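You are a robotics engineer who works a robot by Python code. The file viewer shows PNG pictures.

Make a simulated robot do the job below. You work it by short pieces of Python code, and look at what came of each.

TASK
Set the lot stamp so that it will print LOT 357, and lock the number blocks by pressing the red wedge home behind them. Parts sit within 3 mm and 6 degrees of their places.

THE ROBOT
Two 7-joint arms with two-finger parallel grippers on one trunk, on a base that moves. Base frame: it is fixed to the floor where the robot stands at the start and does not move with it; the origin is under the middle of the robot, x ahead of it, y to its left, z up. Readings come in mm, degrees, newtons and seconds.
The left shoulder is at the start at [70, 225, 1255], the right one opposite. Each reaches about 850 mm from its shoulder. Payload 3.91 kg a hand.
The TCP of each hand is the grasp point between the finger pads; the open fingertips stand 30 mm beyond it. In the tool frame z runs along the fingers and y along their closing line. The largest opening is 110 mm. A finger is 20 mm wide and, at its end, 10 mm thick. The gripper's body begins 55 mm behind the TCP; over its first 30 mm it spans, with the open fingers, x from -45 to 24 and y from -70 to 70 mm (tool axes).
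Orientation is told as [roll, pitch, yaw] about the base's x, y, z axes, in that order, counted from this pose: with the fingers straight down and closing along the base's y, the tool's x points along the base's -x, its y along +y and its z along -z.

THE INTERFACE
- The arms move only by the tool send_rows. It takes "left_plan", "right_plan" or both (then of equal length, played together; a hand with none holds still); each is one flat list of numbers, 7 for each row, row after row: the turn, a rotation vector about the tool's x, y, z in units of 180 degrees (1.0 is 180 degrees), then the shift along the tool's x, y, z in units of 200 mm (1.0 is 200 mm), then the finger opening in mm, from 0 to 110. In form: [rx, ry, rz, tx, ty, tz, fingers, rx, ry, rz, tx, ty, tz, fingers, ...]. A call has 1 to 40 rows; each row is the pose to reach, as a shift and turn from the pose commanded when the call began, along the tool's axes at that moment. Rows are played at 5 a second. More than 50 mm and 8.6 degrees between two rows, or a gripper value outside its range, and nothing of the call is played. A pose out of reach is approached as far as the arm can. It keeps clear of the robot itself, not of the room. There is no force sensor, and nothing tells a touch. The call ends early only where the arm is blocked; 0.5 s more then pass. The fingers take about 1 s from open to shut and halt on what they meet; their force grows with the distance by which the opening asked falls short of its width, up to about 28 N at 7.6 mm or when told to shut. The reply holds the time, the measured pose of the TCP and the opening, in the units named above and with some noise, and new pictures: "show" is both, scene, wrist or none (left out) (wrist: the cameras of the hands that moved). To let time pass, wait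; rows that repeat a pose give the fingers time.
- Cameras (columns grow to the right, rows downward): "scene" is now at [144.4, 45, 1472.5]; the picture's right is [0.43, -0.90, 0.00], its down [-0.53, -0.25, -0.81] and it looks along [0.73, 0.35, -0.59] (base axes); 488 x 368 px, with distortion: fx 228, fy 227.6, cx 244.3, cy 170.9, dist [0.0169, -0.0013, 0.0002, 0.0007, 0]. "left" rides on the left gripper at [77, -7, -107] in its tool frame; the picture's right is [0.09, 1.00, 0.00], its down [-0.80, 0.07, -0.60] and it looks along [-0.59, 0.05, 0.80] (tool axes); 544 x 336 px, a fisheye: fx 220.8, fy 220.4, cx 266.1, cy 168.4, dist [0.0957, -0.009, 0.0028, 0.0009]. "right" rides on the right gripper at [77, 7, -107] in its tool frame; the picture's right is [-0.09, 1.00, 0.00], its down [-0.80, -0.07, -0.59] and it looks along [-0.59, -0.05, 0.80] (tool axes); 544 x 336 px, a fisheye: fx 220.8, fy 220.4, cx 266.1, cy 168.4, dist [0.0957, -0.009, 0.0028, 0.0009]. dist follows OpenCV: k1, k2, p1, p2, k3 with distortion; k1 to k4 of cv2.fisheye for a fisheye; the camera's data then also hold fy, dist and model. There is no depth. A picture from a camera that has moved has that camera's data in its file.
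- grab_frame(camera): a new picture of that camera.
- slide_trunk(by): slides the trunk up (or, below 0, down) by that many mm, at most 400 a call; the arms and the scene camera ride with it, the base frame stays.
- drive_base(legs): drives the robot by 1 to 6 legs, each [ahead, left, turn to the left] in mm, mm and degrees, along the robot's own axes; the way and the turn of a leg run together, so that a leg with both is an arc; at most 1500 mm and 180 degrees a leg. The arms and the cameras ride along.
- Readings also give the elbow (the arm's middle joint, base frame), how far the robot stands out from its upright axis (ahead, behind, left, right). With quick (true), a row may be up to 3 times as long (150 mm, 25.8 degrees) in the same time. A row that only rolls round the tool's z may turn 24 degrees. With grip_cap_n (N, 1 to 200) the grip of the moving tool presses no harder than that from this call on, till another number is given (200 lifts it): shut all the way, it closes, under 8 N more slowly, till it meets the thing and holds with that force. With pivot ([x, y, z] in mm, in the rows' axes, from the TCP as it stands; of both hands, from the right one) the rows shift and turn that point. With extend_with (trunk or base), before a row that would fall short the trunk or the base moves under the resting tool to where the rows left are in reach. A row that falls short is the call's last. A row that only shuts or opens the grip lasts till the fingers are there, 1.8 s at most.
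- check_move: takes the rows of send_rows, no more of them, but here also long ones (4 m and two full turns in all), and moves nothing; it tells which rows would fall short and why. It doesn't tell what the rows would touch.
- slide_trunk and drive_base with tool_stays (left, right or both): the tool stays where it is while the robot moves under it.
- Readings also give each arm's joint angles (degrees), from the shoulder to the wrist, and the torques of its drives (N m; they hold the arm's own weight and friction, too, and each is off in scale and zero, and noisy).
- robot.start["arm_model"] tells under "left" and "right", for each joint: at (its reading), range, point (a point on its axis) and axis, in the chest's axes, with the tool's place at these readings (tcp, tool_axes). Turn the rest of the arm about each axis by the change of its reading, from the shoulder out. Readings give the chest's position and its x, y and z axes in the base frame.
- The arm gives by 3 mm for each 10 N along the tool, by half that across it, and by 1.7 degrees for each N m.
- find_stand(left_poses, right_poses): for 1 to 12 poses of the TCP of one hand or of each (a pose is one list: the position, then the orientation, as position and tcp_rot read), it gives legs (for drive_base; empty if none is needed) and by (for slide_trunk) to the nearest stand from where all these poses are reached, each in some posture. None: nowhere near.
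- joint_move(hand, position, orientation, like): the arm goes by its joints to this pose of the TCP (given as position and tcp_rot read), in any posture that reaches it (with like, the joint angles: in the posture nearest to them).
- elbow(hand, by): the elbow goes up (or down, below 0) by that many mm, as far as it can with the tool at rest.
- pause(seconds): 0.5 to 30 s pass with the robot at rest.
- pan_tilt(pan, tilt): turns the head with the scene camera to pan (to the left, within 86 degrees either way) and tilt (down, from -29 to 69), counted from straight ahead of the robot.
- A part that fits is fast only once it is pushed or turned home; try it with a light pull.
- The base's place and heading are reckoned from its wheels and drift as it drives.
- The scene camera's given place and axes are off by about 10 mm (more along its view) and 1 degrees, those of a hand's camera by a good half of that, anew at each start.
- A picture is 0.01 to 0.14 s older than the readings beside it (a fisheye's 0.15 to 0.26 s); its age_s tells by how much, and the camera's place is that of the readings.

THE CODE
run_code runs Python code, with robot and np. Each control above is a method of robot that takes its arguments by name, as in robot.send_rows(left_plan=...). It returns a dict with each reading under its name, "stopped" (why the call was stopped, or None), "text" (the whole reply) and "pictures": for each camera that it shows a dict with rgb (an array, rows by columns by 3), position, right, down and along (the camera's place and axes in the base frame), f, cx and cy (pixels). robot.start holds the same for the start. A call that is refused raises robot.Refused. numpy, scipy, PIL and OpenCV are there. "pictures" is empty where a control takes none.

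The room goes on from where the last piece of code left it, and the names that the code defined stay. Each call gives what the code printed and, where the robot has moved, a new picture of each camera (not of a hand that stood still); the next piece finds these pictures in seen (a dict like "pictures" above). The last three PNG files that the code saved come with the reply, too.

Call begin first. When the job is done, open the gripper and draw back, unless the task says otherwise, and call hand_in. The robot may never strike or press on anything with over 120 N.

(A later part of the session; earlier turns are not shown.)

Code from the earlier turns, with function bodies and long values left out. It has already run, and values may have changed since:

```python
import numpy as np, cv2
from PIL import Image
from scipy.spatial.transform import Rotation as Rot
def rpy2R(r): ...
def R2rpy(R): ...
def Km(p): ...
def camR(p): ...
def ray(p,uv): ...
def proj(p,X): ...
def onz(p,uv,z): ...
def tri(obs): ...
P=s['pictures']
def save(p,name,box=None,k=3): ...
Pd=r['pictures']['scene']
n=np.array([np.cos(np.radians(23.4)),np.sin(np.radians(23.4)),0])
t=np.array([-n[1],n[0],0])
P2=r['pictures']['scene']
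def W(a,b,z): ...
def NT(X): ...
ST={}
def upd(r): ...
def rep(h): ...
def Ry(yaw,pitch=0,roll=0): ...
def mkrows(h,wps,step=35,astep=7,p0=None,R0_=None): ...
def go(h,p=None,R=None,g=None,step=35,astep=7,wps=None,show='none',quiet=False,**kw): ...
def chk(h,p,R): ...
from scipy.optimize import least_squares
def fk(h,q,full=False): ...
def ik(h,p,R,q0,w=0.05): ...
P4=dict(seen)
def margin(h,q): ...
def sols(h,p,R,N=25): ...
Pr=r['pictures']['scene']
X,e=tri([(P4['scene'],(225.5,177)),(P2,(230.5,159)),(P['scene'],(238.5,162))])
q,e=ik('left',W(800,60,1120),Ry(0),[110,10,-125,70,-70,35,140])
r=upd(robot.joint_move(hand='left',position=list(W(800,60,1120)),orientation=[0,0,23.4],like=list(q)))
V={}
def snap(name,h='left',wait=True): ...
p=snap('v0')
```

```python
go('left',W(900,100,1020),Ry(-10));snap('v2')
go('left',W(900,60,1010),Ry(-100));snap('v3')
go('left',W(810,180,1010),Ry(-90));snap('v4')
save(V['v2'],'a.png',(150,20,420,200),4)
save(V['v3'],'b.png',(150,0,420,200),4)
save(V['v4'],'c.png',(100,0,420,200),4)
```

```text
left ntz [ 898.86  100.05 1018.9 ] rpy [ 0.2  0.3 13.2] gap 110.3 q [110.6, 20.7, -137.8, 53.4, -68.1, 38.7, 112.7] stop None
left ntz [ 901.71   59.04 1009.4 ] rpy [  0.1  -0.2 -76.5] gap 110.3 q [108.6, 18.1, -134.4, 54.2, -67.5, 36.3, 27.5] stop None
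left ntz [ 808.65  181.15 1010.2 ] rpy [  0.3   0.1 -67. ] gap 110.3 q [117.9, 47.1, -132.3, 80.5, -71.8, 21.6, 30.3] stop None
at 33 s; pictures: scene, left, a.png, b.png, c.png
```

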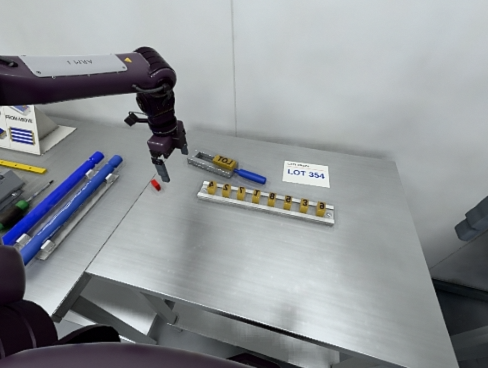

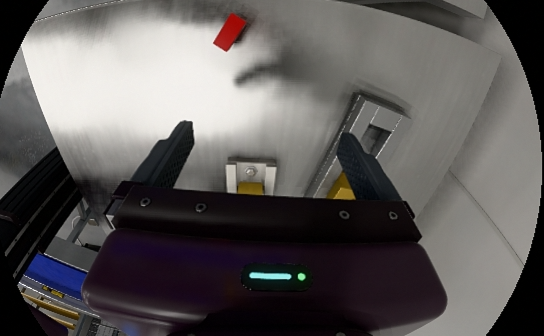

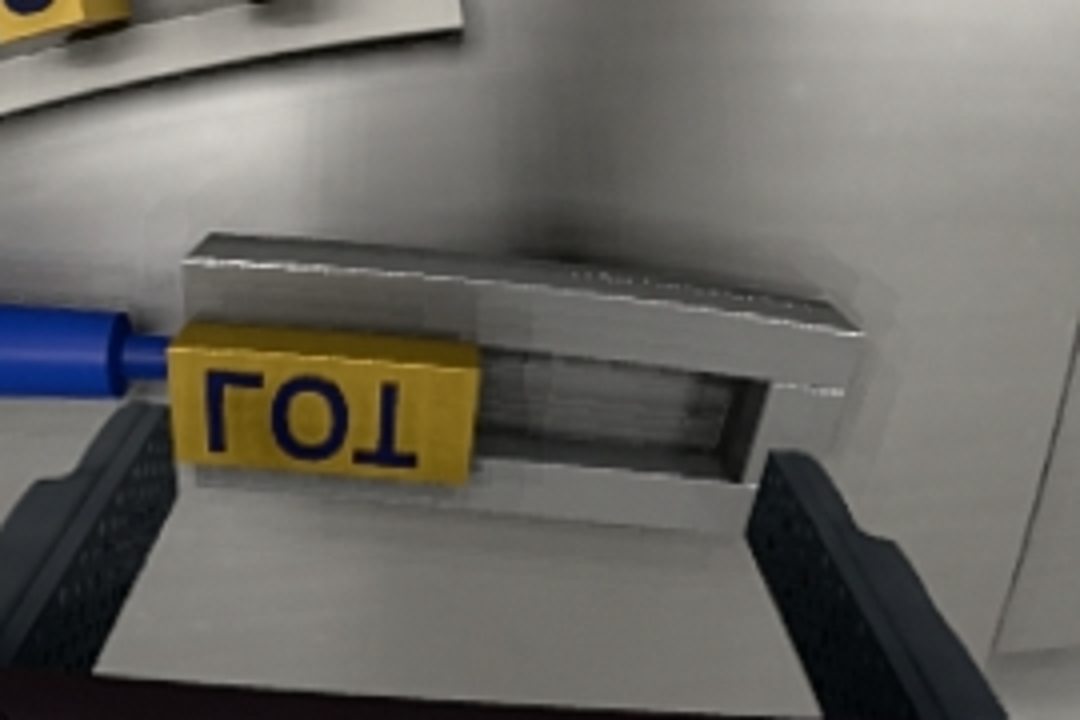

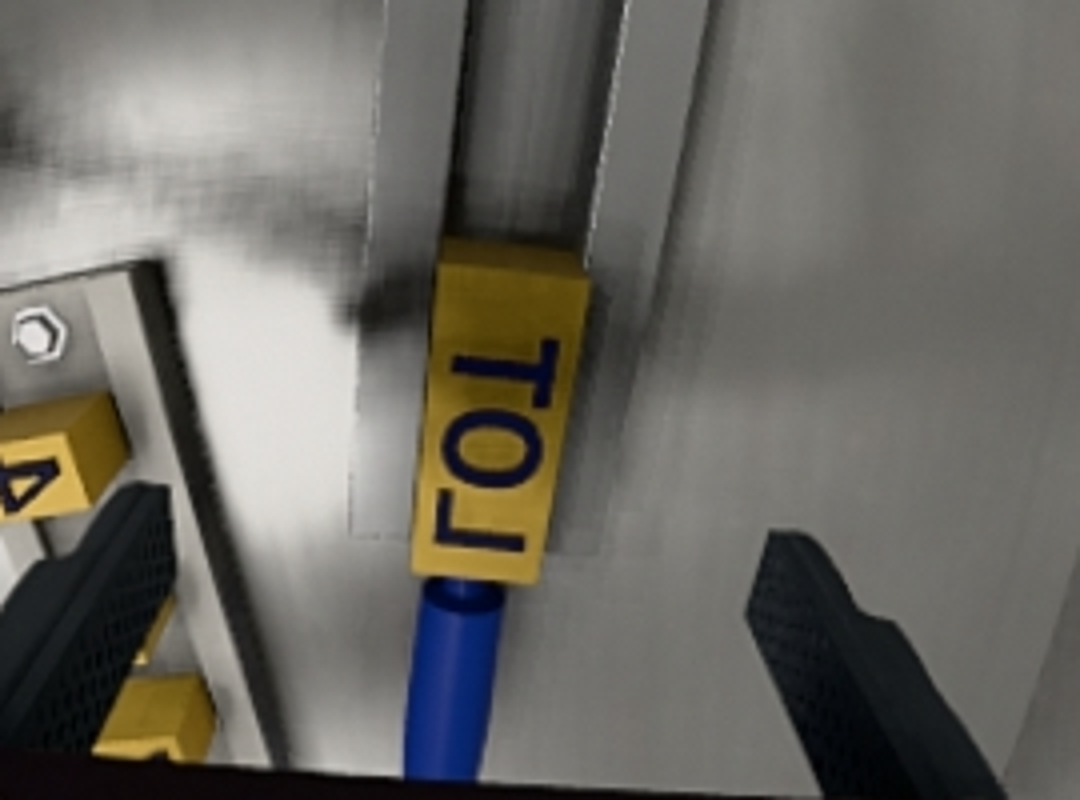

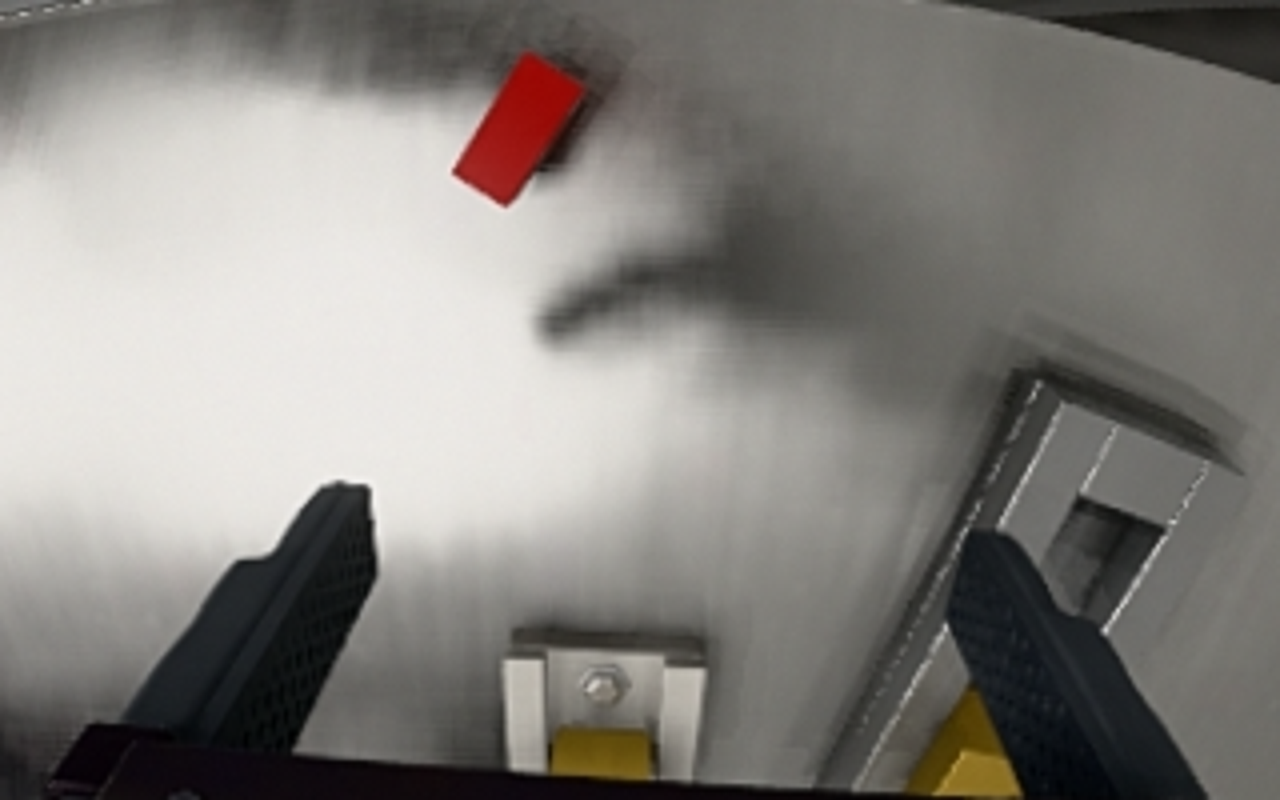

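```python
go('left',W(905,125,1010),Ry(-100));snap('v5')
go('left',W(860,110,1015),Ry(-185));snap('v6')
go('left',W(860,130,1015),Ry(-255));snap('v7')
save(V['v5'],'a.png',(100,0,460,200),4)
save(V['v6'],'b.png',(100,0,460,200),4)
save(V['v7'],'c.png',(100,0,460,200),4)
```

```text
left ntz [ 905.59  123.4  1010.2 ] rpy [ -0.1   0.  -76.5] gap 110.3 q [106.4, 21.8, -134.7, 46.9, -70.9, 37.0, 16.3] stop None
left ntz [ 859.64  111.14 1016.8 ] rpy [   0.1    0.  -161.6] gap 110.3 q [113.9, 31.5, -132.7, 69.3, -68.9, 29.1, -58.6] stop None
left ntz [ 860.67  130.63 1015.7 ] rpy [  0.   -0.1 128. ] gap 110.3 q [113.4, 32.7, -133.2, 67.5, -69.2, 29.2, -131.9] stop None
at 41 s; pictures: scene, left, a.png, b.png, c.png
```

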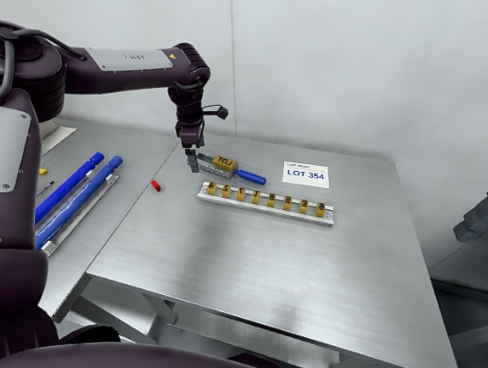

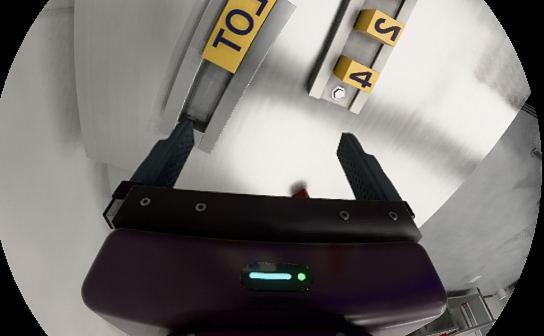

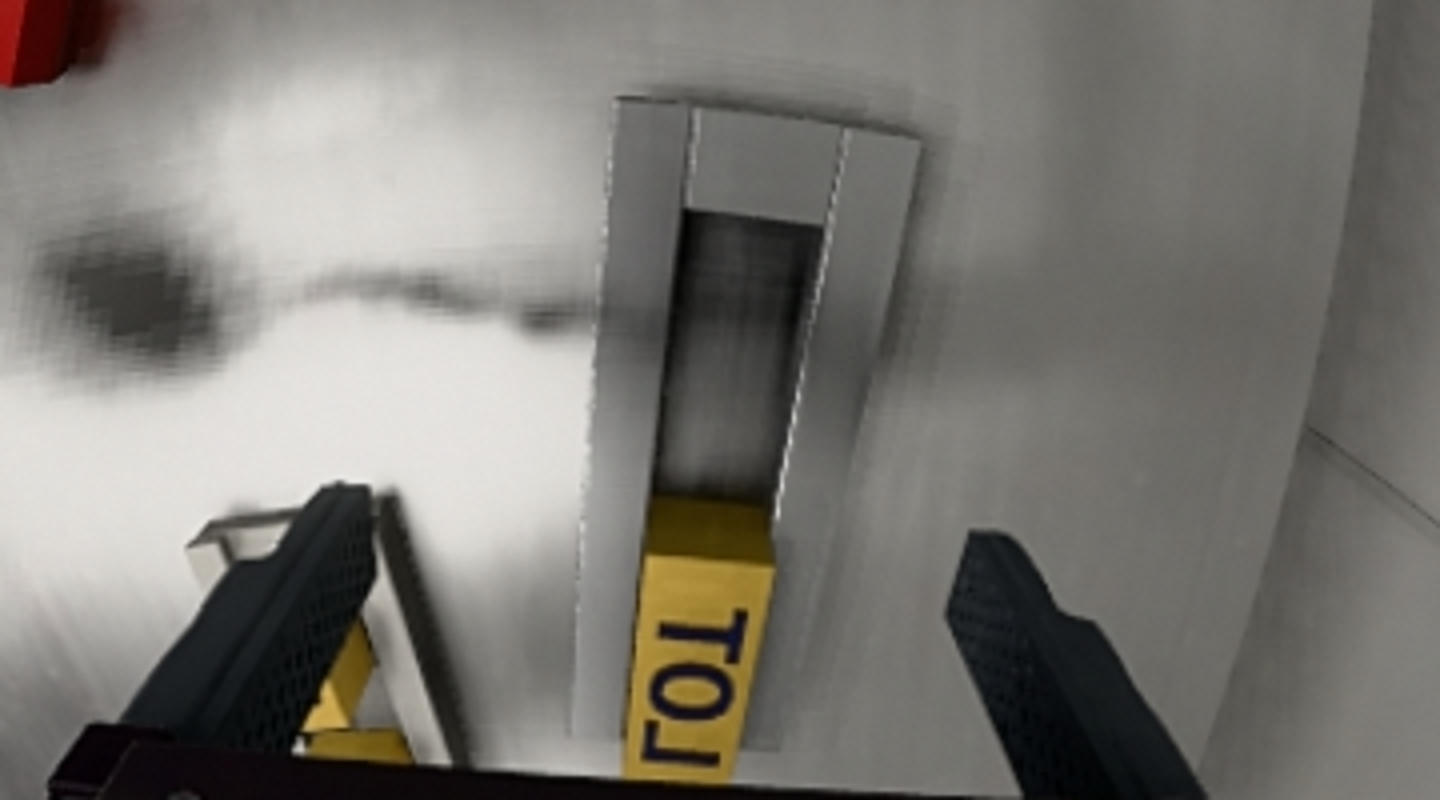

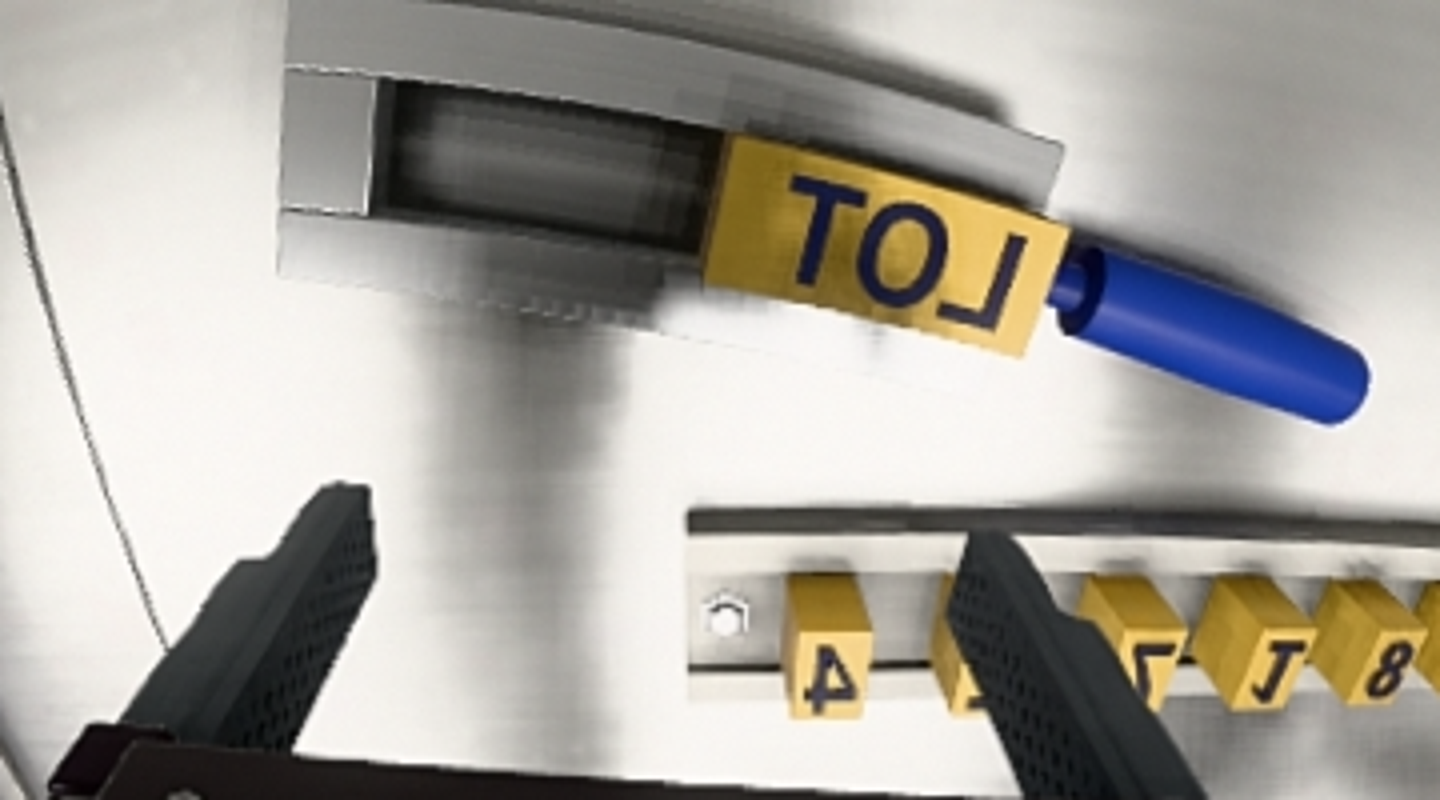

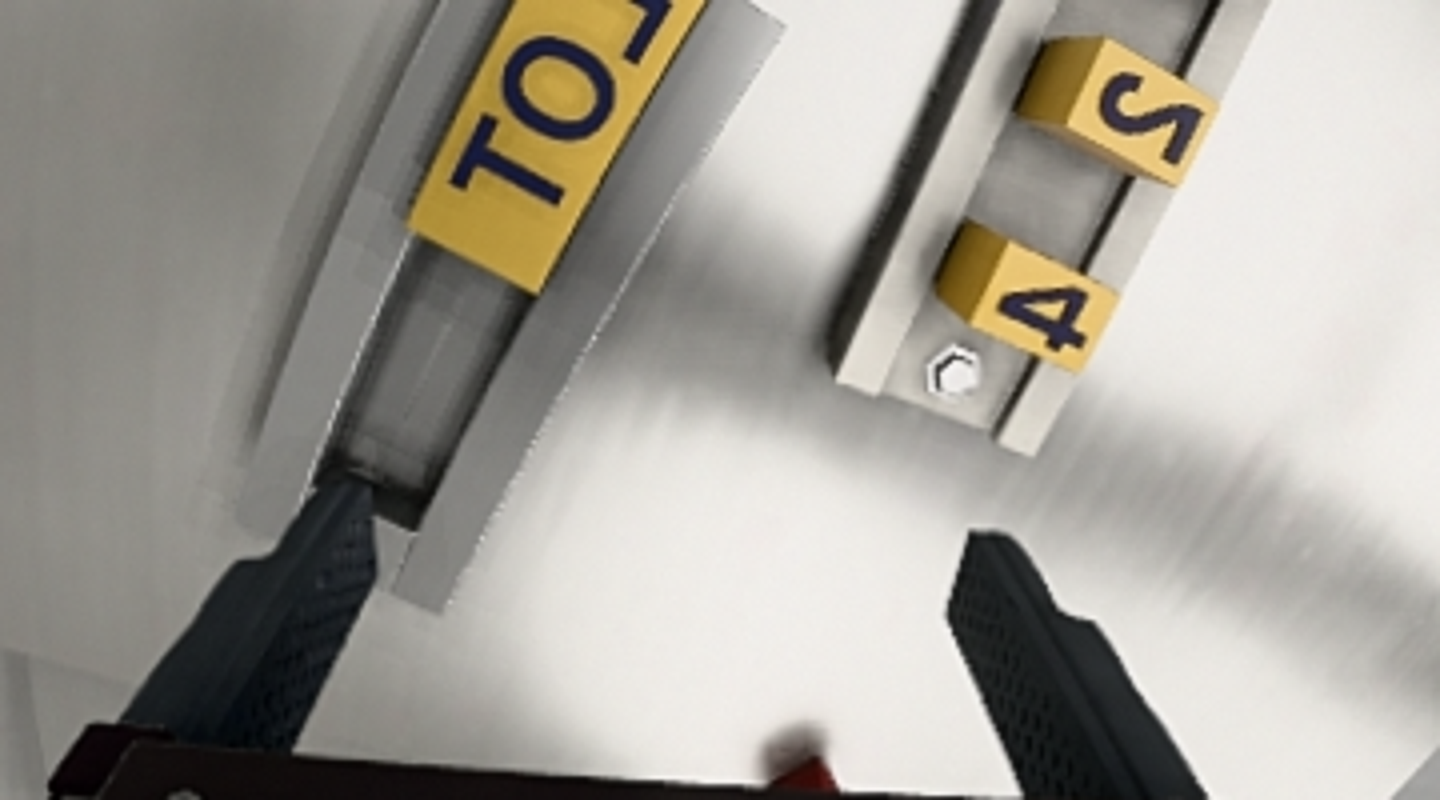

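```python
def Z(box,k,d): return {nm:(box[0]+x/k-0.5,box[1]+y/k-0.5) for nm,(x,y) in d.items()}
OB={}
OB['v1']=Z((130,20),4,dict(D=(397,437),C=(377,533),A=(661,500),B=(625,590),nm4=(520,8),np4=(617,12),fp4=(607,153),fm4=(515,148),bolt=(672,75),G=(415,357)))
OB['v2']=Z((150,20),4,dict(D=(168,347),C=(175,465),A=(480,366),B=(469,485),E=(770,383),G=(185,260),H=(862,333)))
OB['v3']=Z((150,0),4,dict(A=(438,263),B=(590,280),C=(539,585),D=(411,574),bolt=(37,335),G=(349,536)))
OB['v4']=Z((100,0),4,dict(bolt=(603,686),H=(1062,400),E=(1080,495),F=(1165,525)))
OB['v5']=Z((100,0),4,dict(A=(643,556),B=(775,567),E=(684,207),F=(825,227),H=(616,99),I=(921,141),G=(571,737)))
OB['v6']=Z((100,0),4,dict(B=(735,134),A=(704,283),D=(1024,358),C=(1070,226),F=(378,78),E=(368,215),H=(277,274),fp4=(790,632),fm4=(872,631),nm4=(864,717),np4=(790,717),bolt=(725,622)))
OB['v7']=Z((100,0),4,dict(B=(408,229),A=(538,296),E=(416,532),H=(443,614),G=(787,26),fm4=(1008,242),fp4=(970,325),np4=(1079,374),nm4=(1120,294),bolt=(955,373)))
# nominal mount from data
cs=[V[k]['tR'].T@(V[k]['position']-V[k]['tp']) for k in V];Rs=Rot.from_matrix([V[k]['tR'].T@camR(V[k]) for k in V])
print(np.array(cs)); c0=np.mean(cs,0);Rc0=Rs.mean().as_matrix();print(c0,Rc0,np.degrees((Rs*Rs.mean().inv()).as_rotvec()))
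CAL=np.zeros(6)
def cam(v,cal=None,dv=None):
    cal=CAL if cal is None else cal
    tp,tR=v['tp'],v['tR']
    if dv is not None: tp=tp+dv[:3];tR=Rot.from_rotvec(np.radians(dv[3:])).as_matrix()@tR
    R=tR@Rc0@Rot.from_rotvec(np.radians(cal[3:6])).as_matrix()
    p=dict(v);p['position']=tp+tR@(c0+cal[:3]);p['right'],p['down'],p['along']=R.T
    return p
def BA(OB,sp=0.4,sr=0.1,spx=0.5):
    names=sorted({k for o in OB.values() for k in o if sum(k in oo for oo in OB.values())>1});vs=list(OB)
    X0=np.array([tri([(cam(V[v]),OB[v][k]) for v in vs if k in OB[v]])[0] for k in names])
    def un(x):return x[:6],x[6:6+6*len(vs)].reshape(-1,6),x[6+6*len(vs):].reshape(-1,3)
    def f(x,det=False):
        cal,dv,X=un(x);res=[cal[:3]/5,cal[3:]/0.7,(dv[:,:3]/sp).ravel(),(dv[:,3:]/sr).ravel()]
        for i,v in enumerate(vs):
            ks=[k for k in OB[v] if k in names]
            e=proj(cam(V[v],cal,dv[i]),X[[names.index(k) for k in ks]]).reshape(-1,2)-np.array([OB[v][k] for k in ks])
            if det:print(v,dv[i],{k:tuple(np.round(ee,1).tolist()) for k,ee in zip(ks,e) if np.abs(ee).max()>0.7})
            res.append(e.ravel()/spx)
        return np.concatenate(res)
    o=least_squares(f,np.r_[CAL,np.zeros(6*len(vs)),X0.ravel()],loss='soft_l1',f_scale=2)
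    f(o.x,True);cal,dv,X=un(o.x);sd=np.sqrt(np.diag(np.linalg.inv(o.jac.T@o.jac)))
    print('cal',cal,'sd',sd[:6],'cost',o.cost)
    for k,x,s_ in zip(names,X,un(sd)[2]):print(k,NT(x),s_)
    return cal,dict(zip(vs,dv)),dict(zip(names,X))
CAL,DV,PT=BA(OB)
```

```text
[[  77.09   -7.46 -106.87]
 [  77.94   -7.81 -106.14]
 [  77.54   -6.94 -105.03]
 [  75.42   -6.81 -106.94]
 [  78.02   -6.21 -103.75]
 [  78.54   -6.98 -107.25]
 [  78.11   -7.07 -106.35]
 [  78.91   -6.54 -106.75]]
[  77.7    -6.98 -106.14] [[ 0.09 -0.8  -0.59]
 [ 1.    0.07  0.05]
 [-0.   -0.59  0.8 ]] [[ 0.07  0.16 -0.02]
 [-0.04  0.04  0.03]
 [-0.02  0.1  -0.05]
 [-0.06 -0.02  0.1 ]
 [ 0.01  0.02 -0.04]
 [-0.05 -0.2  -0.08]
 [ 0.03  0.02 -0.02]
 [ 0.05 -0.12  0.08]]
v1 [-0.35 -0.03 -0.01  0.    0.03  0.03] {}
v2 [ 0.32  0.07 -0.17 -0.   -0.02  0.  ] {}
v3 [-0.01 -0.24  0.19 -0.02  0.01  0.01] {}
v4 [ 0.08 -0.16  0.02 -0.   -0.02 -0.03] {}
v5 [-0.23  0.23  0.16 -0.    0.03  0.01] {}
v6 [ 0.33  0.04 -0.41  0.   -0.05  0.  ] {'fp4': (1.4, -0.1), 'bolt': (0.1, -0.9)}
v7 [-0.14  0.09  0.18  0.02  0.03 -0.02] {}
cal [ 1.54 -1.06 -0.   -0.53  0.01 -0.01] sd [0.9  0.83 4.99 0.24 0.22 0.22] cost 22.608804411971036
A [898.69 104.06 934.05] [0.29 0.29 5.1 ]
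B [928.94  98.63 934.53] [0.38 0.35 5.11]
C [915.57  27.2  934.95] [0.57 0.57 5.14]
D [885.45  32.77 934.71] [0.48 0.52 5.13]
E [913.79 178.09 918.75] [0.43 0.46 5.1 ]
F [942.95 172.49 918.19] [0.53 0.53 5.14]
G [869.49  35.92 918.08] [0.43 0.5  5.18]
H [901.7  201.91 917.67] [0.47 0.51 5.1 ]
bolt [794.95  94.08 903.62] [0.5  0.46 5.15]
fm4 [811.91  58.17 934.93] [0.5  0.49 5.14]
fp4 [810.97  78.2  934.21] [0.53 0.48 5.16]
nm4 [782.37  56.74 934.42] [0.61 0.58 5.16]
np4 [781.11  76.97 933.21] [0.61 0.53 5.17]
at 41 s; pictures: none, as the robot has not moved
```

```python
import time
def snap(name,h='left',N=6):
    upd(robot.pause(seconds=0.5))
    ims=[];ps=[ST[h]['p']];Rs=[ST[h]['R']]
    for i in range(N):
        p=robot.grab_frame(camera=h)['pictures'][h];ims.append(p['rgb'].astype(float))
        tR=camR(p)@Rc0.T; tR=Rot.from_matrix(tR).as_matrix()
        ps.append(p['position']-tR@c0);Rs.append(tR)
    p=dict(p);p['rgb']=np.clip(np.mean(ims,0)+.5,0,255).astype(np.uint8);p['tp']=np.mean(ps,0);p['tR']=Rot.from_matrix(Rs).mean().as_matrix();p['h']=h;p['ps']=np.array(ps);p['gap']=ST[h]['gap']
    V[name]=p;return p
w=NT(onz(cam(V['v4']),list(Z((100,0),4,dict(a=(528,52),b=(586,88),c=(508,208),d=(452,173))).values()),930));print(w)
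t0=time.time()
go('left',W(800,200,1000),Ry(-210));p=snap('w0');print(NT(p['ps']),time.time()-t0,ST['r']['t'])
save(V['w0'],'a.png',(100,0,460,200),4)
```

```text
[[773.25 264.49 930.  ]
 [784.63 258.19 930.  ]
 [770.28 233.93 930.  ]
 [758.86 240.58 930.  ]]
left ntz [797.17 199.95 999.8 ] rpy [ -0.2   0.3 173.2] gap 110.3 q [114.1, 51.9, -127.3, 80.6, -74.2, 17.1, -92.9] stop None
[[797.53 200.01 999.5 ]
 [798.53 199.59 999.97]
 [798.53 199.59 999.97]
 [798.53 199.59 999.97]
 [798.53 199.59 999.97]
 [798.53 199.59 999.97]
 [798.53 199.59 999.97]] 4.009005546569824 43.7
at 44 s; pictures: scene, left, a.png
```

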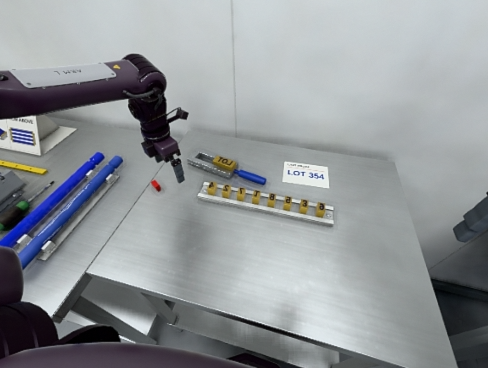

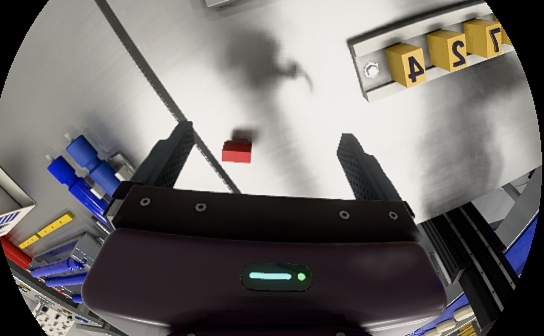

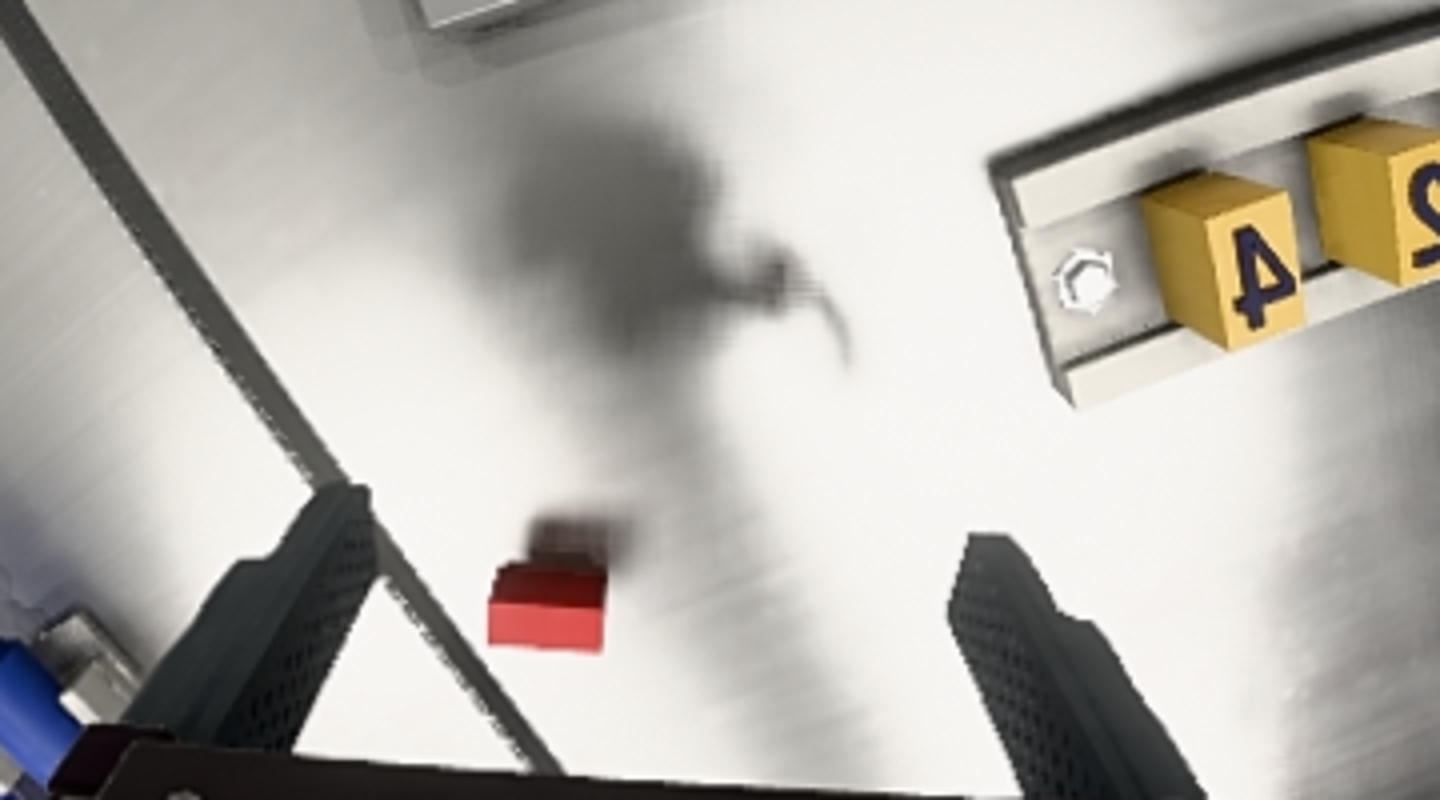

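```python
def snap(name,h='left',N=4):
    ims=[];ps=[];Rs=[]
    for i in range(N):
        upd(robot.pause(seconds=0.5));ps.append(ST[h]['p']);Rs.append(ST[h]['R'])
        p=robot.grab_frame(camera=h)['pictures'][h];ims.append(p['rgb'].astype(float))
        if h=='left':
            tR=Rot.from_matrix(camR(p)@Rc0.T).as_matrix()
            ps.append(p['position']-tR@c0);Rs.append(tR)
    p=dict(p);p['rgb']=np.clip(np.mean(ims,0)+.5,0,255).astype(np.uint8);p['tp']=np.mean(ps,0);p['tR']=Rot.from_matrix(Rs).mean().as_matrix();p['h']=h;p['ps']=np.array(ps);p['gap']=ST[h]['gap']
    ST[h]['p']=p['tp'].copy();ST[h]['R']=p['tR'].copy()
    V[name]=p;return p
def Rt(yaw,tilt=0,roll=0):
    # tilt>0: fingers swing toward the tool's -x (away from the camera side)
    return Ry(yaw)@Rot.from_euler('y',-tilt,degrees=True).as_matrix()@Rot.from_euler('x',roll,degrees=True).as_matrix()
WG=W(772,249,915)
def look(X,yaw,tilt,dist,ang=10,roll=0):
    R=Rt(yaw,tilt,roll); a=np.radians(ang)
    return X-R@(c0+dist*np.array([-np.sin(a),0,np.cos(a)])),R
for yaw,tilt in [(-121,20),(-301,35),(59,35),(-290,35)]:
    p,R=look(WG,yaw,tilt,200,28);print(yaw,NT(p));q,e=ik('left',p,R,ST['left']['q']);print(q,e);chk('left',p,R)
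```

```text
-121 [798.23 279.11 975.67]
[  99.17   35.4  -147.     34.35  -78.83   63.18  -37.33] 0.1102888973599057
every row is in reach
-301 [738.37 206.58 963.42]
[ 112.76   54.72 -133.28  110.    -76.35  -28.33 -155.99] 0.005596079429050126
every row is in reach
59 [738.37 206.58 963.42]
[ 112.76   54.72 -133.28  110.    -76.35  -28.33 -155.99] 0.005596079292675516
every row is in reach
-290 [747.08 200.94 963.42]
[ 114.98   43.72 -139.17  104.11  -76.64  -18.11 -142.06] 0.005248155409787979
every row is in reach
at 44 s; pictures: scene
```

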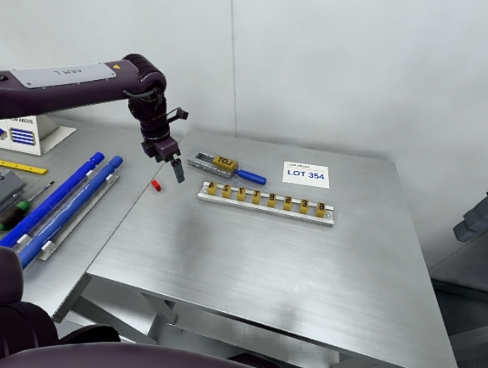

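```python
p,R=look(WG,-301,35,200,28)
go('left',wps=[(W(750,200,1020),Rt(-280,10),None),(p+[0,0,40],R,None),(p+[0,0,5],R,None)]);snap('w1')
print(NT(V['w1']['ps']).std(0))
save(V['w1'],'a.png',(200,80,340,180),8)
```

```text
left ntz [743.06 204.08 967.1 ] rpy [  0.  -34.8  83. ] gap 110.3 q [119.8, 49.6, -142.1, 110.9, -72.4, -23.6, -152.7] stop None
[0.34 0.62 0.26]
at 50 s; pictures: scene, left, a.png
```

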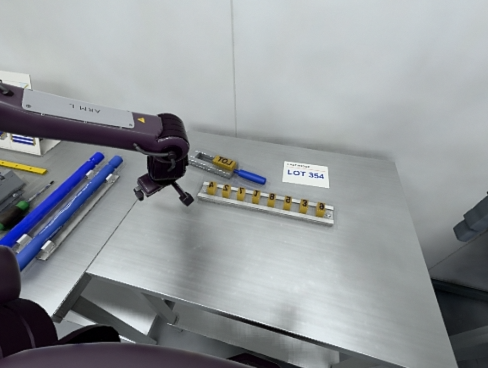

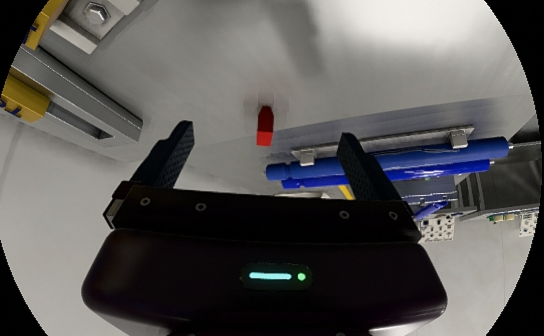

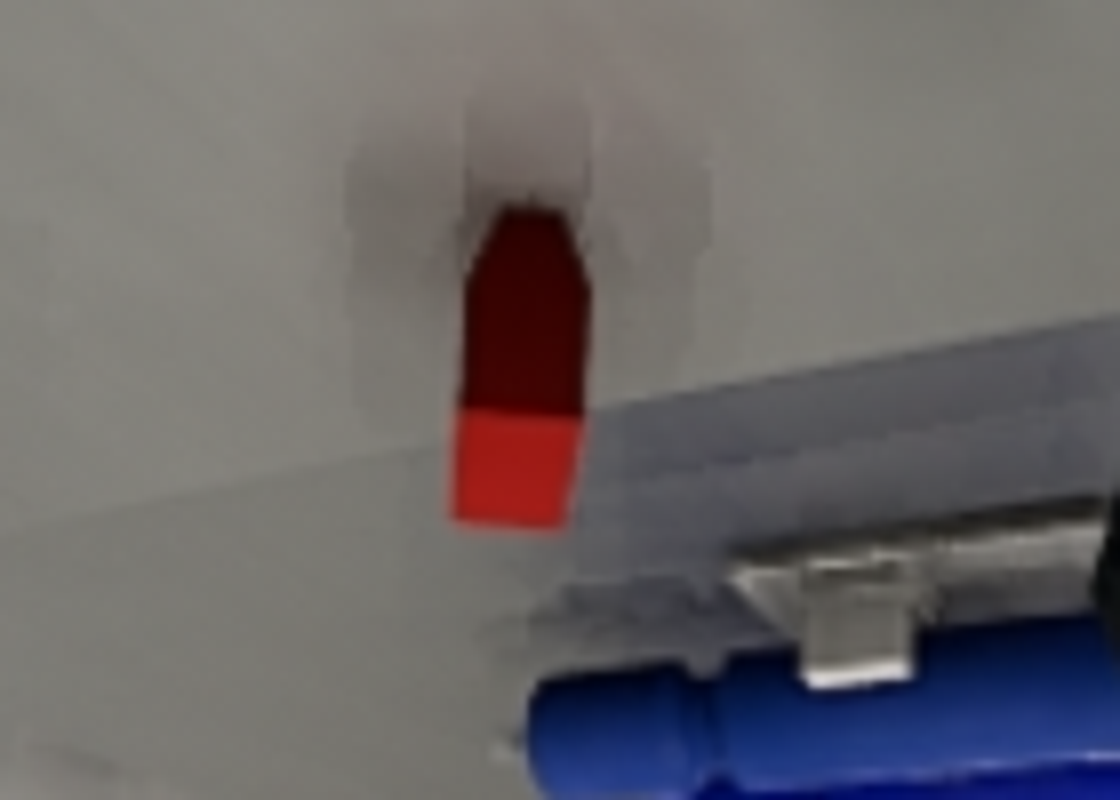

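```python
save(V['w1'],'a.png',(0,0,180,160),6)
go('left',wps=[(ST['left']['p']+[0,0,70],None,None),(W(790,130,1030),Rt(-190,0),None),(W(830,100,1030),Rt(-100,0),None)])
p,R=look(W(905,120,925),-10,35,205,18);print(NT(p));chk('left',p,R)
```

```text
left ntz [ 827.76  101.94 1031.9 ] rpy [ -0.1   0.3 -76.8] gap 110.3 q [114.5, 38.4, -124.1, 78.8, -75.7, 21.8, 28.0] stop None
[ 867.61  133.68 1006.  ]
every row is in reach
at 57 s; pictures: scene, left, a.png
```

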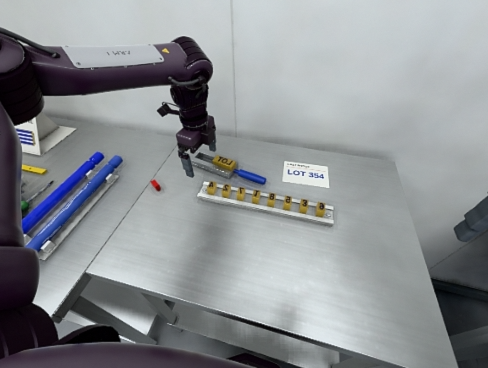

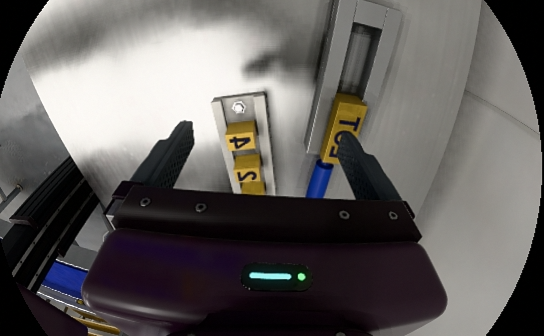

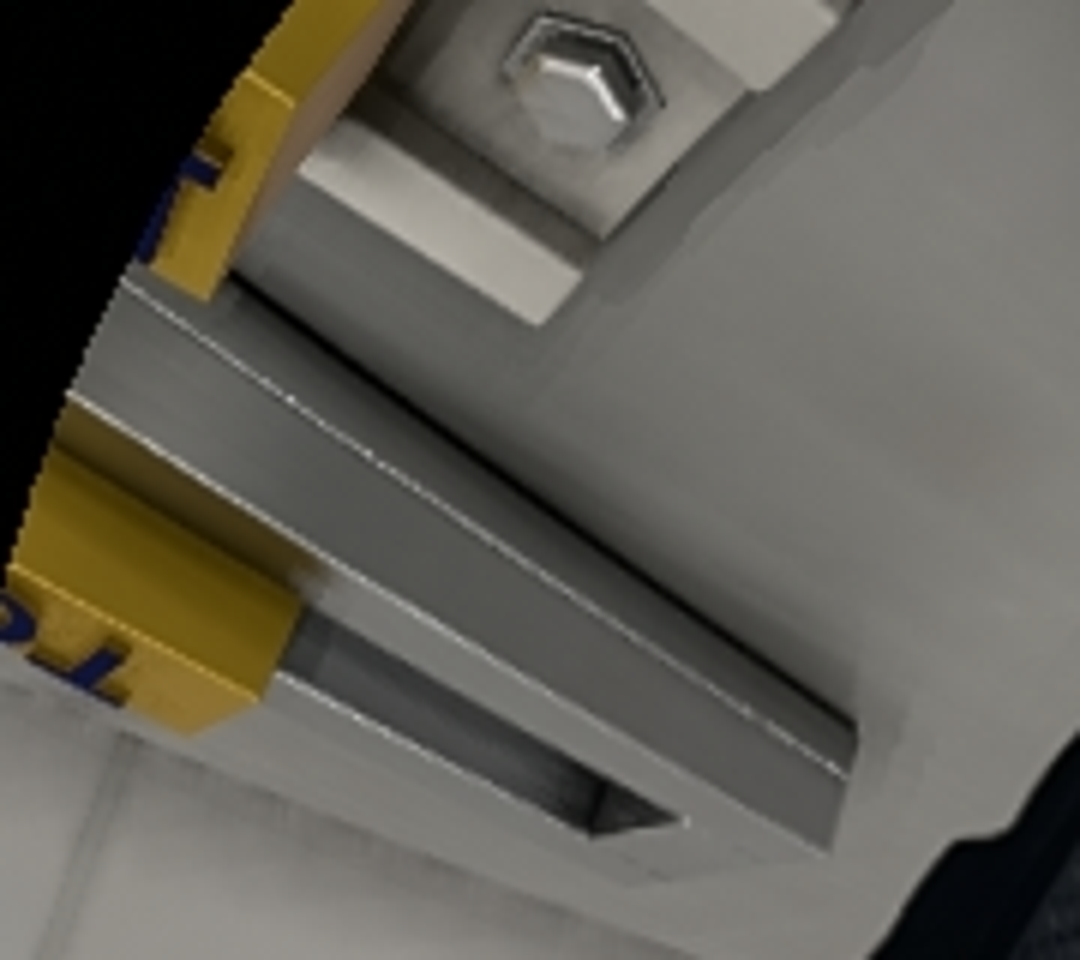

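```python
p,R=look(W(905,120,925),-10,35,205,18)
go('left',p,R);snap('s1')
go('left',W(815,-40,1000),Rt(0,0));snap('b0')
go('left',W(815,-180,1000),Rt(0,0));snap('b1')
save(V['s1'],'a.png',(130,0,430,200),4)
save(V['b0'],'b.png',(100,0,460,160),4)
save(V['b1'],'c.png',(100,0,460,160),4)
```

```text
left ntz [ 867.46  132.49 1004.2 ] rpy [ -0.3 -35.1  13.8] gap 110.3 q [98.7, 65.7, -107.9, 98.7, -46.8, -11.5, 110.8] stop None
left ntz [ 814.59  -41.31 1000.4 ] rpy [ 0.3  0.2 23.4] gap 110.3 q [105.9, 24.6, -114.6, 80.4, -75.1, 17.0, 145.6] stop None
left ntz [ 812.56 -177.18 1000.8 ] rpy [-0.2  0.1 23.5] gap 110.3 q [103.0, 3.9, -111.7, 66.7, -75.6, 20.0, 153.6] stop None
at 70 s; pictures: scene, left, a.png, b.png, c.png
```

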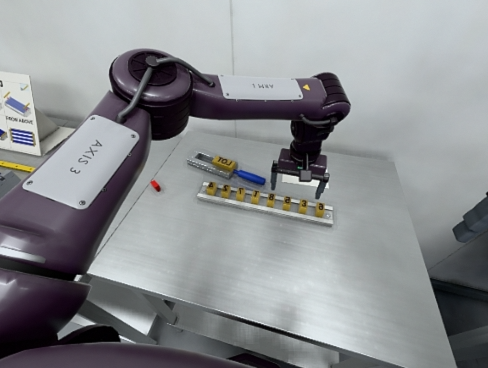

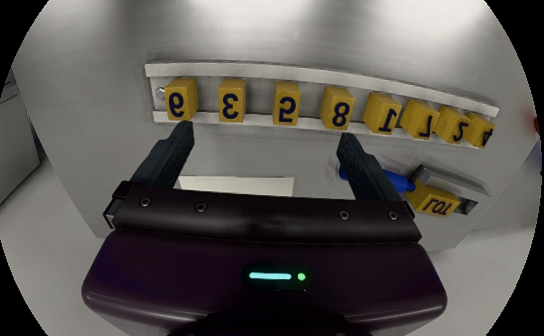

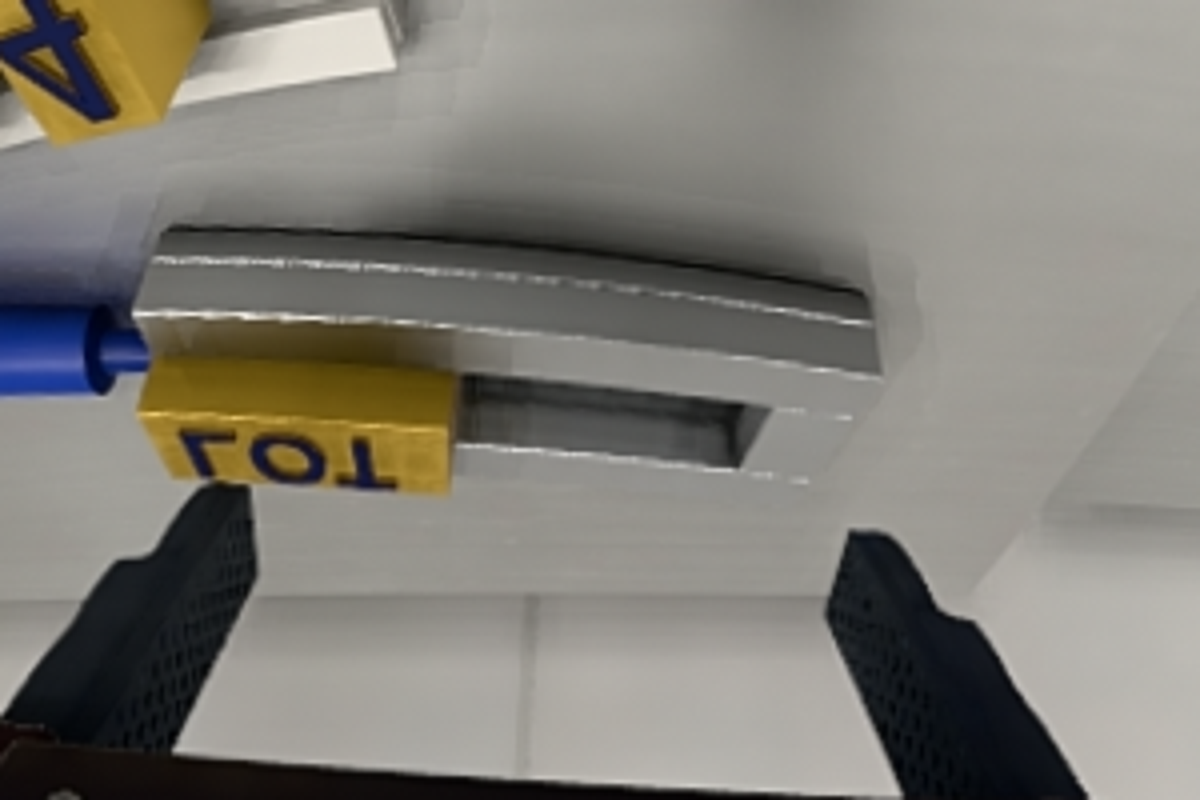

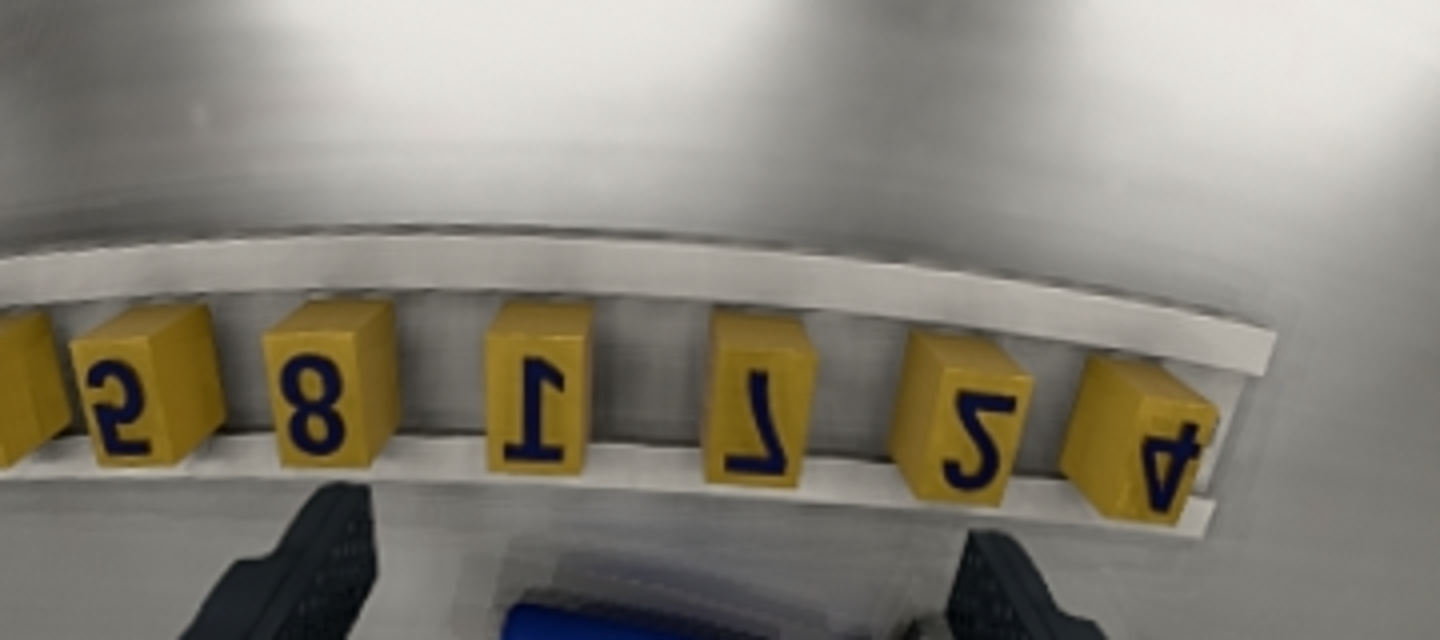

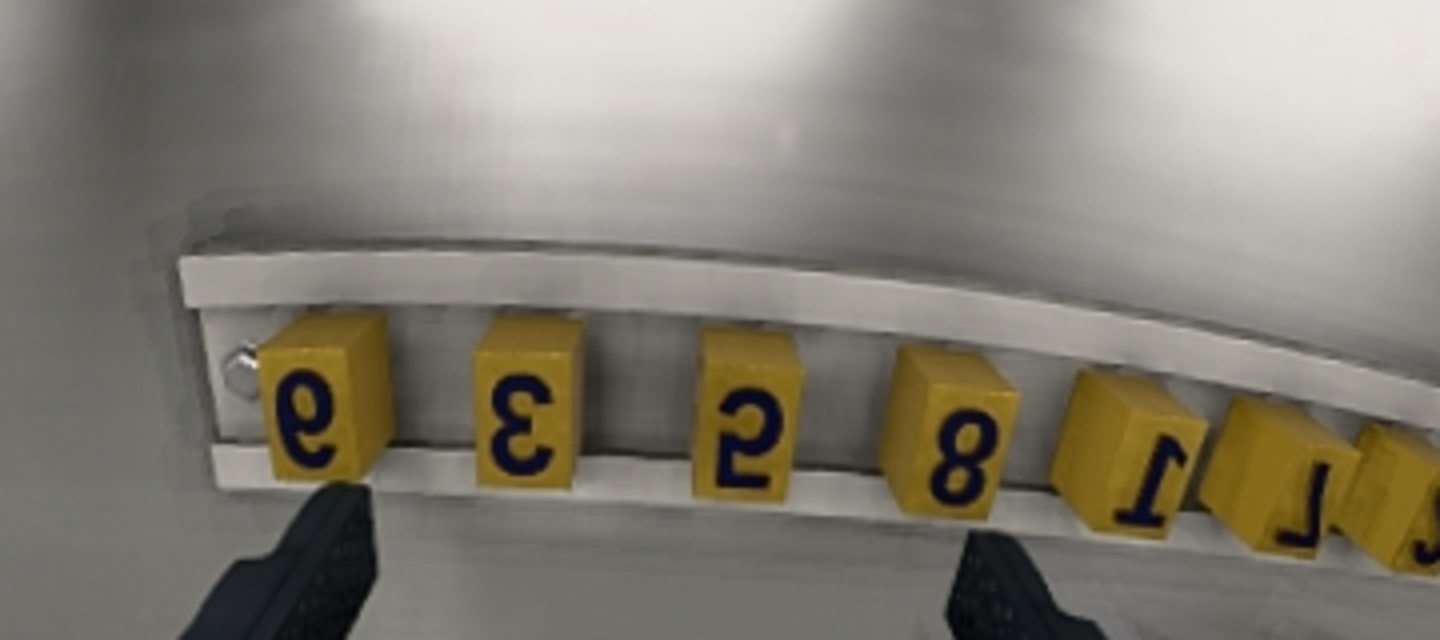

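```python
OB['v4'].update(Z((100,0),4,dict(wa=(528,52),wb=(586,88),wc=(508,208),wd=(452,173))))
OB['w1']=Z((200,80),8,dict(wc=(456,407),wd=(585,416),wb=(451,521),wa=(566,531)))
OB['w1'].update(Z((0,0),6,dict(A=(258,702),B=(192,738),E=(683,821),F=(590,838),H=(830,855),Hs=(848,777),Hb=(857,728),np4=(297,103),fp4=(209,303),bolt=(572,103))))
OB['w0']=Z((100,0),4,dict(wb=(489,602),wc=(604,609),wd=(602,654),wa=(488,644),fp4=(1203,217),fm4=(1287,192),nm4=(1306,326),np4=(1229,351),bolt=(1090,283)))
OB['s1']=Z((130,0),4,dict(A=(455,428),B=(450,494),D=(136,411),C=(172,478),G=(134,313),H=(883,379),Hs=(873,324),Hb=(865,293),E=(771,409),F=(740,468),fp4=(163,122),fm4=(56,146)))
OB['b0']=Z((100,0),4,dict(nm7=(710,347),np7=(817,354),fp7=(798,488),fm7=(706,484),nm5=(70,342),np5=(148,336),fp5=(173,466),fm5=(100,466),fp4=(1173,525),fm4=(1116,515),np4=(1217,408),nm4=(1141,397),nm8=(263,333),np8=(358,331),fp8=(369,468),fm8=(281,466)))
OB['b1']=Z((100,0),4,dict(nm3=(473,349),np3=(573,351),fp3=(572,490),fm3=(478,486),nm5=(701,363),np5=(804,371),fp5=(787,503),fm5=(694,498),nm8=(928,381),np8=(1019,392),fp8=(987,520),fm8=(904,514),np7=(1360,452),fp7=(1316,558),fm7=(1259,550)))
CAL,DV,PT=BA(OB)
def ortho(v,cn,ct,z,wn,wt,k=8,yaw=0,dv=None):
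    p=cam(v,None,dv) if v.get('h')=='left' else v
    a=np.radians(yaw);nn=n*np.cos(a)+t*np.sin(a);tt=-n*np.sin(a)+t*np.cos(a)
    jj,ii=np.meshgrid(np.arange(int(wt*k)),np.arange(int(wn*k)))
    X=W(cn,ct,z)+(wn/2-(ii.ravel()+.5)/k)[:,None]*nn+(wt/2-(jj.ravel()+.5)/k)[:,None]*tt
    u=proj(p,X).astype(np.float32).reshape(ii.shape+(2,))
    return cv2.remap(p['rgb'],u[...,0],u[...,1],cv2.INTER_CUBIC)
zt=PT['A'][2]
a=ortho(V['b1'],800,-185,zt,50,200,6);b=ortho(V['b0'],800,-20,zt,50,200,6);c=ortho(V['v2'],910,100,zt,70,200,6)
Image.fromarray(np.vstack([a,b,c])[:,::-1]).save('a.png')
```

```text
v1 [-0.29 -0.32 -0.16 -0.01  0.02  0.02] {'bolt': (0.2, 1.0)}
v2 [ 0.37 -0.15 -0.15 -0.03 -0.02  0.01] {}
v3 [-0.09 -0.45  0.26 -0.03  0.04  0.02] {}
v4 [ 0.23 -0.22  0.12 -0.02 -0.03  0.03] {}
v5 [-0.23  0.09  0.15 -0.01  0.03  0.02] {}
v6 [ 0.43  0.11 -0.35  0.03 -0.07  0.02] {'fp4': (1.9, -0.5), 'bolt': (0.1, -0.8)}
v7 [ 0.07  0.06  0.27  0.01  0.01 -0.01] {'bolt': (0.3, 0.7)}
w1 [-0.42  0.23  0.    0.02  0.02  0.01] {}
w0 [ 0.08  0.13 -0.21  0.02 -0.01 -0.01] {'nm4': (0.1, -1.1)}
s1 [-0.16  0.07 -0.4   0.02 -0.01 -0.02] {'A': (-1.5, -0.0)}
b0 [-0.22  0.31  0.38  0.05  0.03 -0.  ] {'fp4': (0.9, 0.1), 'fm4': (-2.0, 0.8)}
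b1 [ 0.25  0.1   0.07  0.03 -0.   -0.07] {}
cal [ 2.74 -0.86 -9.15 -0.9  -0.07  0.14] sd [0.57 0.54 0.85 0.16 0.14 0.09] cost 59.524603833046015
A [898.82 103.95 944.04] [0.27 0.25 0.88]
B [929.03  98.32 943.99] [0.32 0.26 0.9 ]
C [915.47  26.76 944.43] [0.43 0.4  1.  ]
D [885.34  32.49 944.11] [0.37 0.37 0.97]
E [914.04 177.71 928.61] [0.33 0.32 0.88]
F [943.13 172.14 928.05] [0.41 0.35 0.92]
G [869.39  36.01 928.43] [0.33 0.35 0.97]
H [901.99 201.69 927.64] [0.33 0.35 0.87]
Hb [902.26 200.66 901.6 ] [1.55 1.59 1.68]
Hs [901.6  201.25 911.92] [1.54 1.59 1.58]
bolt [795.76  94.26 915.42] [0.3  0.29 0.87]
fm4 [811.43  58.26 944.54] [0.28 0.33 0.89]
fm5 [ 815.4  -172.37  944.11] [0.84 0.51 1.54]
fm7 [811.48 -34.98 947.57] [0.6  0.83 1.64]
fm8 [ 814.1  -126.4   945.26] [0.71 0.52 1.46]
fp4 [811.25  77.63 943.86] [0.28 0.27 0.85]
fp5 [ 814.41 -152.48  945.26] [0.77 0.5  1.48]
fp7 [811.4  -15.46 946.46] [0.58 0.97 1.75]
fp8 [ 814.   -106.67  944.46] [0.67 0.55 1.47]
nm4 [782.05  56.77 943.97] [0.32 0.35 0.95]
nm5 [ 786.21 -173.86  942.65] [0.7  0.5  1.53]
nm8 [ 784.81 -127.36  943.2 ] [0.59 0.48 1.45]
np4 [781.41  76.75 943.59] [0.28 0.3  0.86]
np5 [ 785.21 -153.34  944.06] [0.64 0.48 1.47]
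np7 [782.57 -16.04 945.31] [0.46 0.88 1.74]
np8 [ 784.41 -107.11  942.91] [0.55 0.5  1.46]
wa [772.12 264.58 928.  ] [0.47 0.51 0.93]
wb [783.95 257.55 928.  ] [0.44 0.5  0.92]
wc [768.99 231.92 927.74] [0.42 0.46 0.89]
wd [756.9  238.94 927.73] [0.44 0.48 0.89]
at 70 s; pictures: a.png
```

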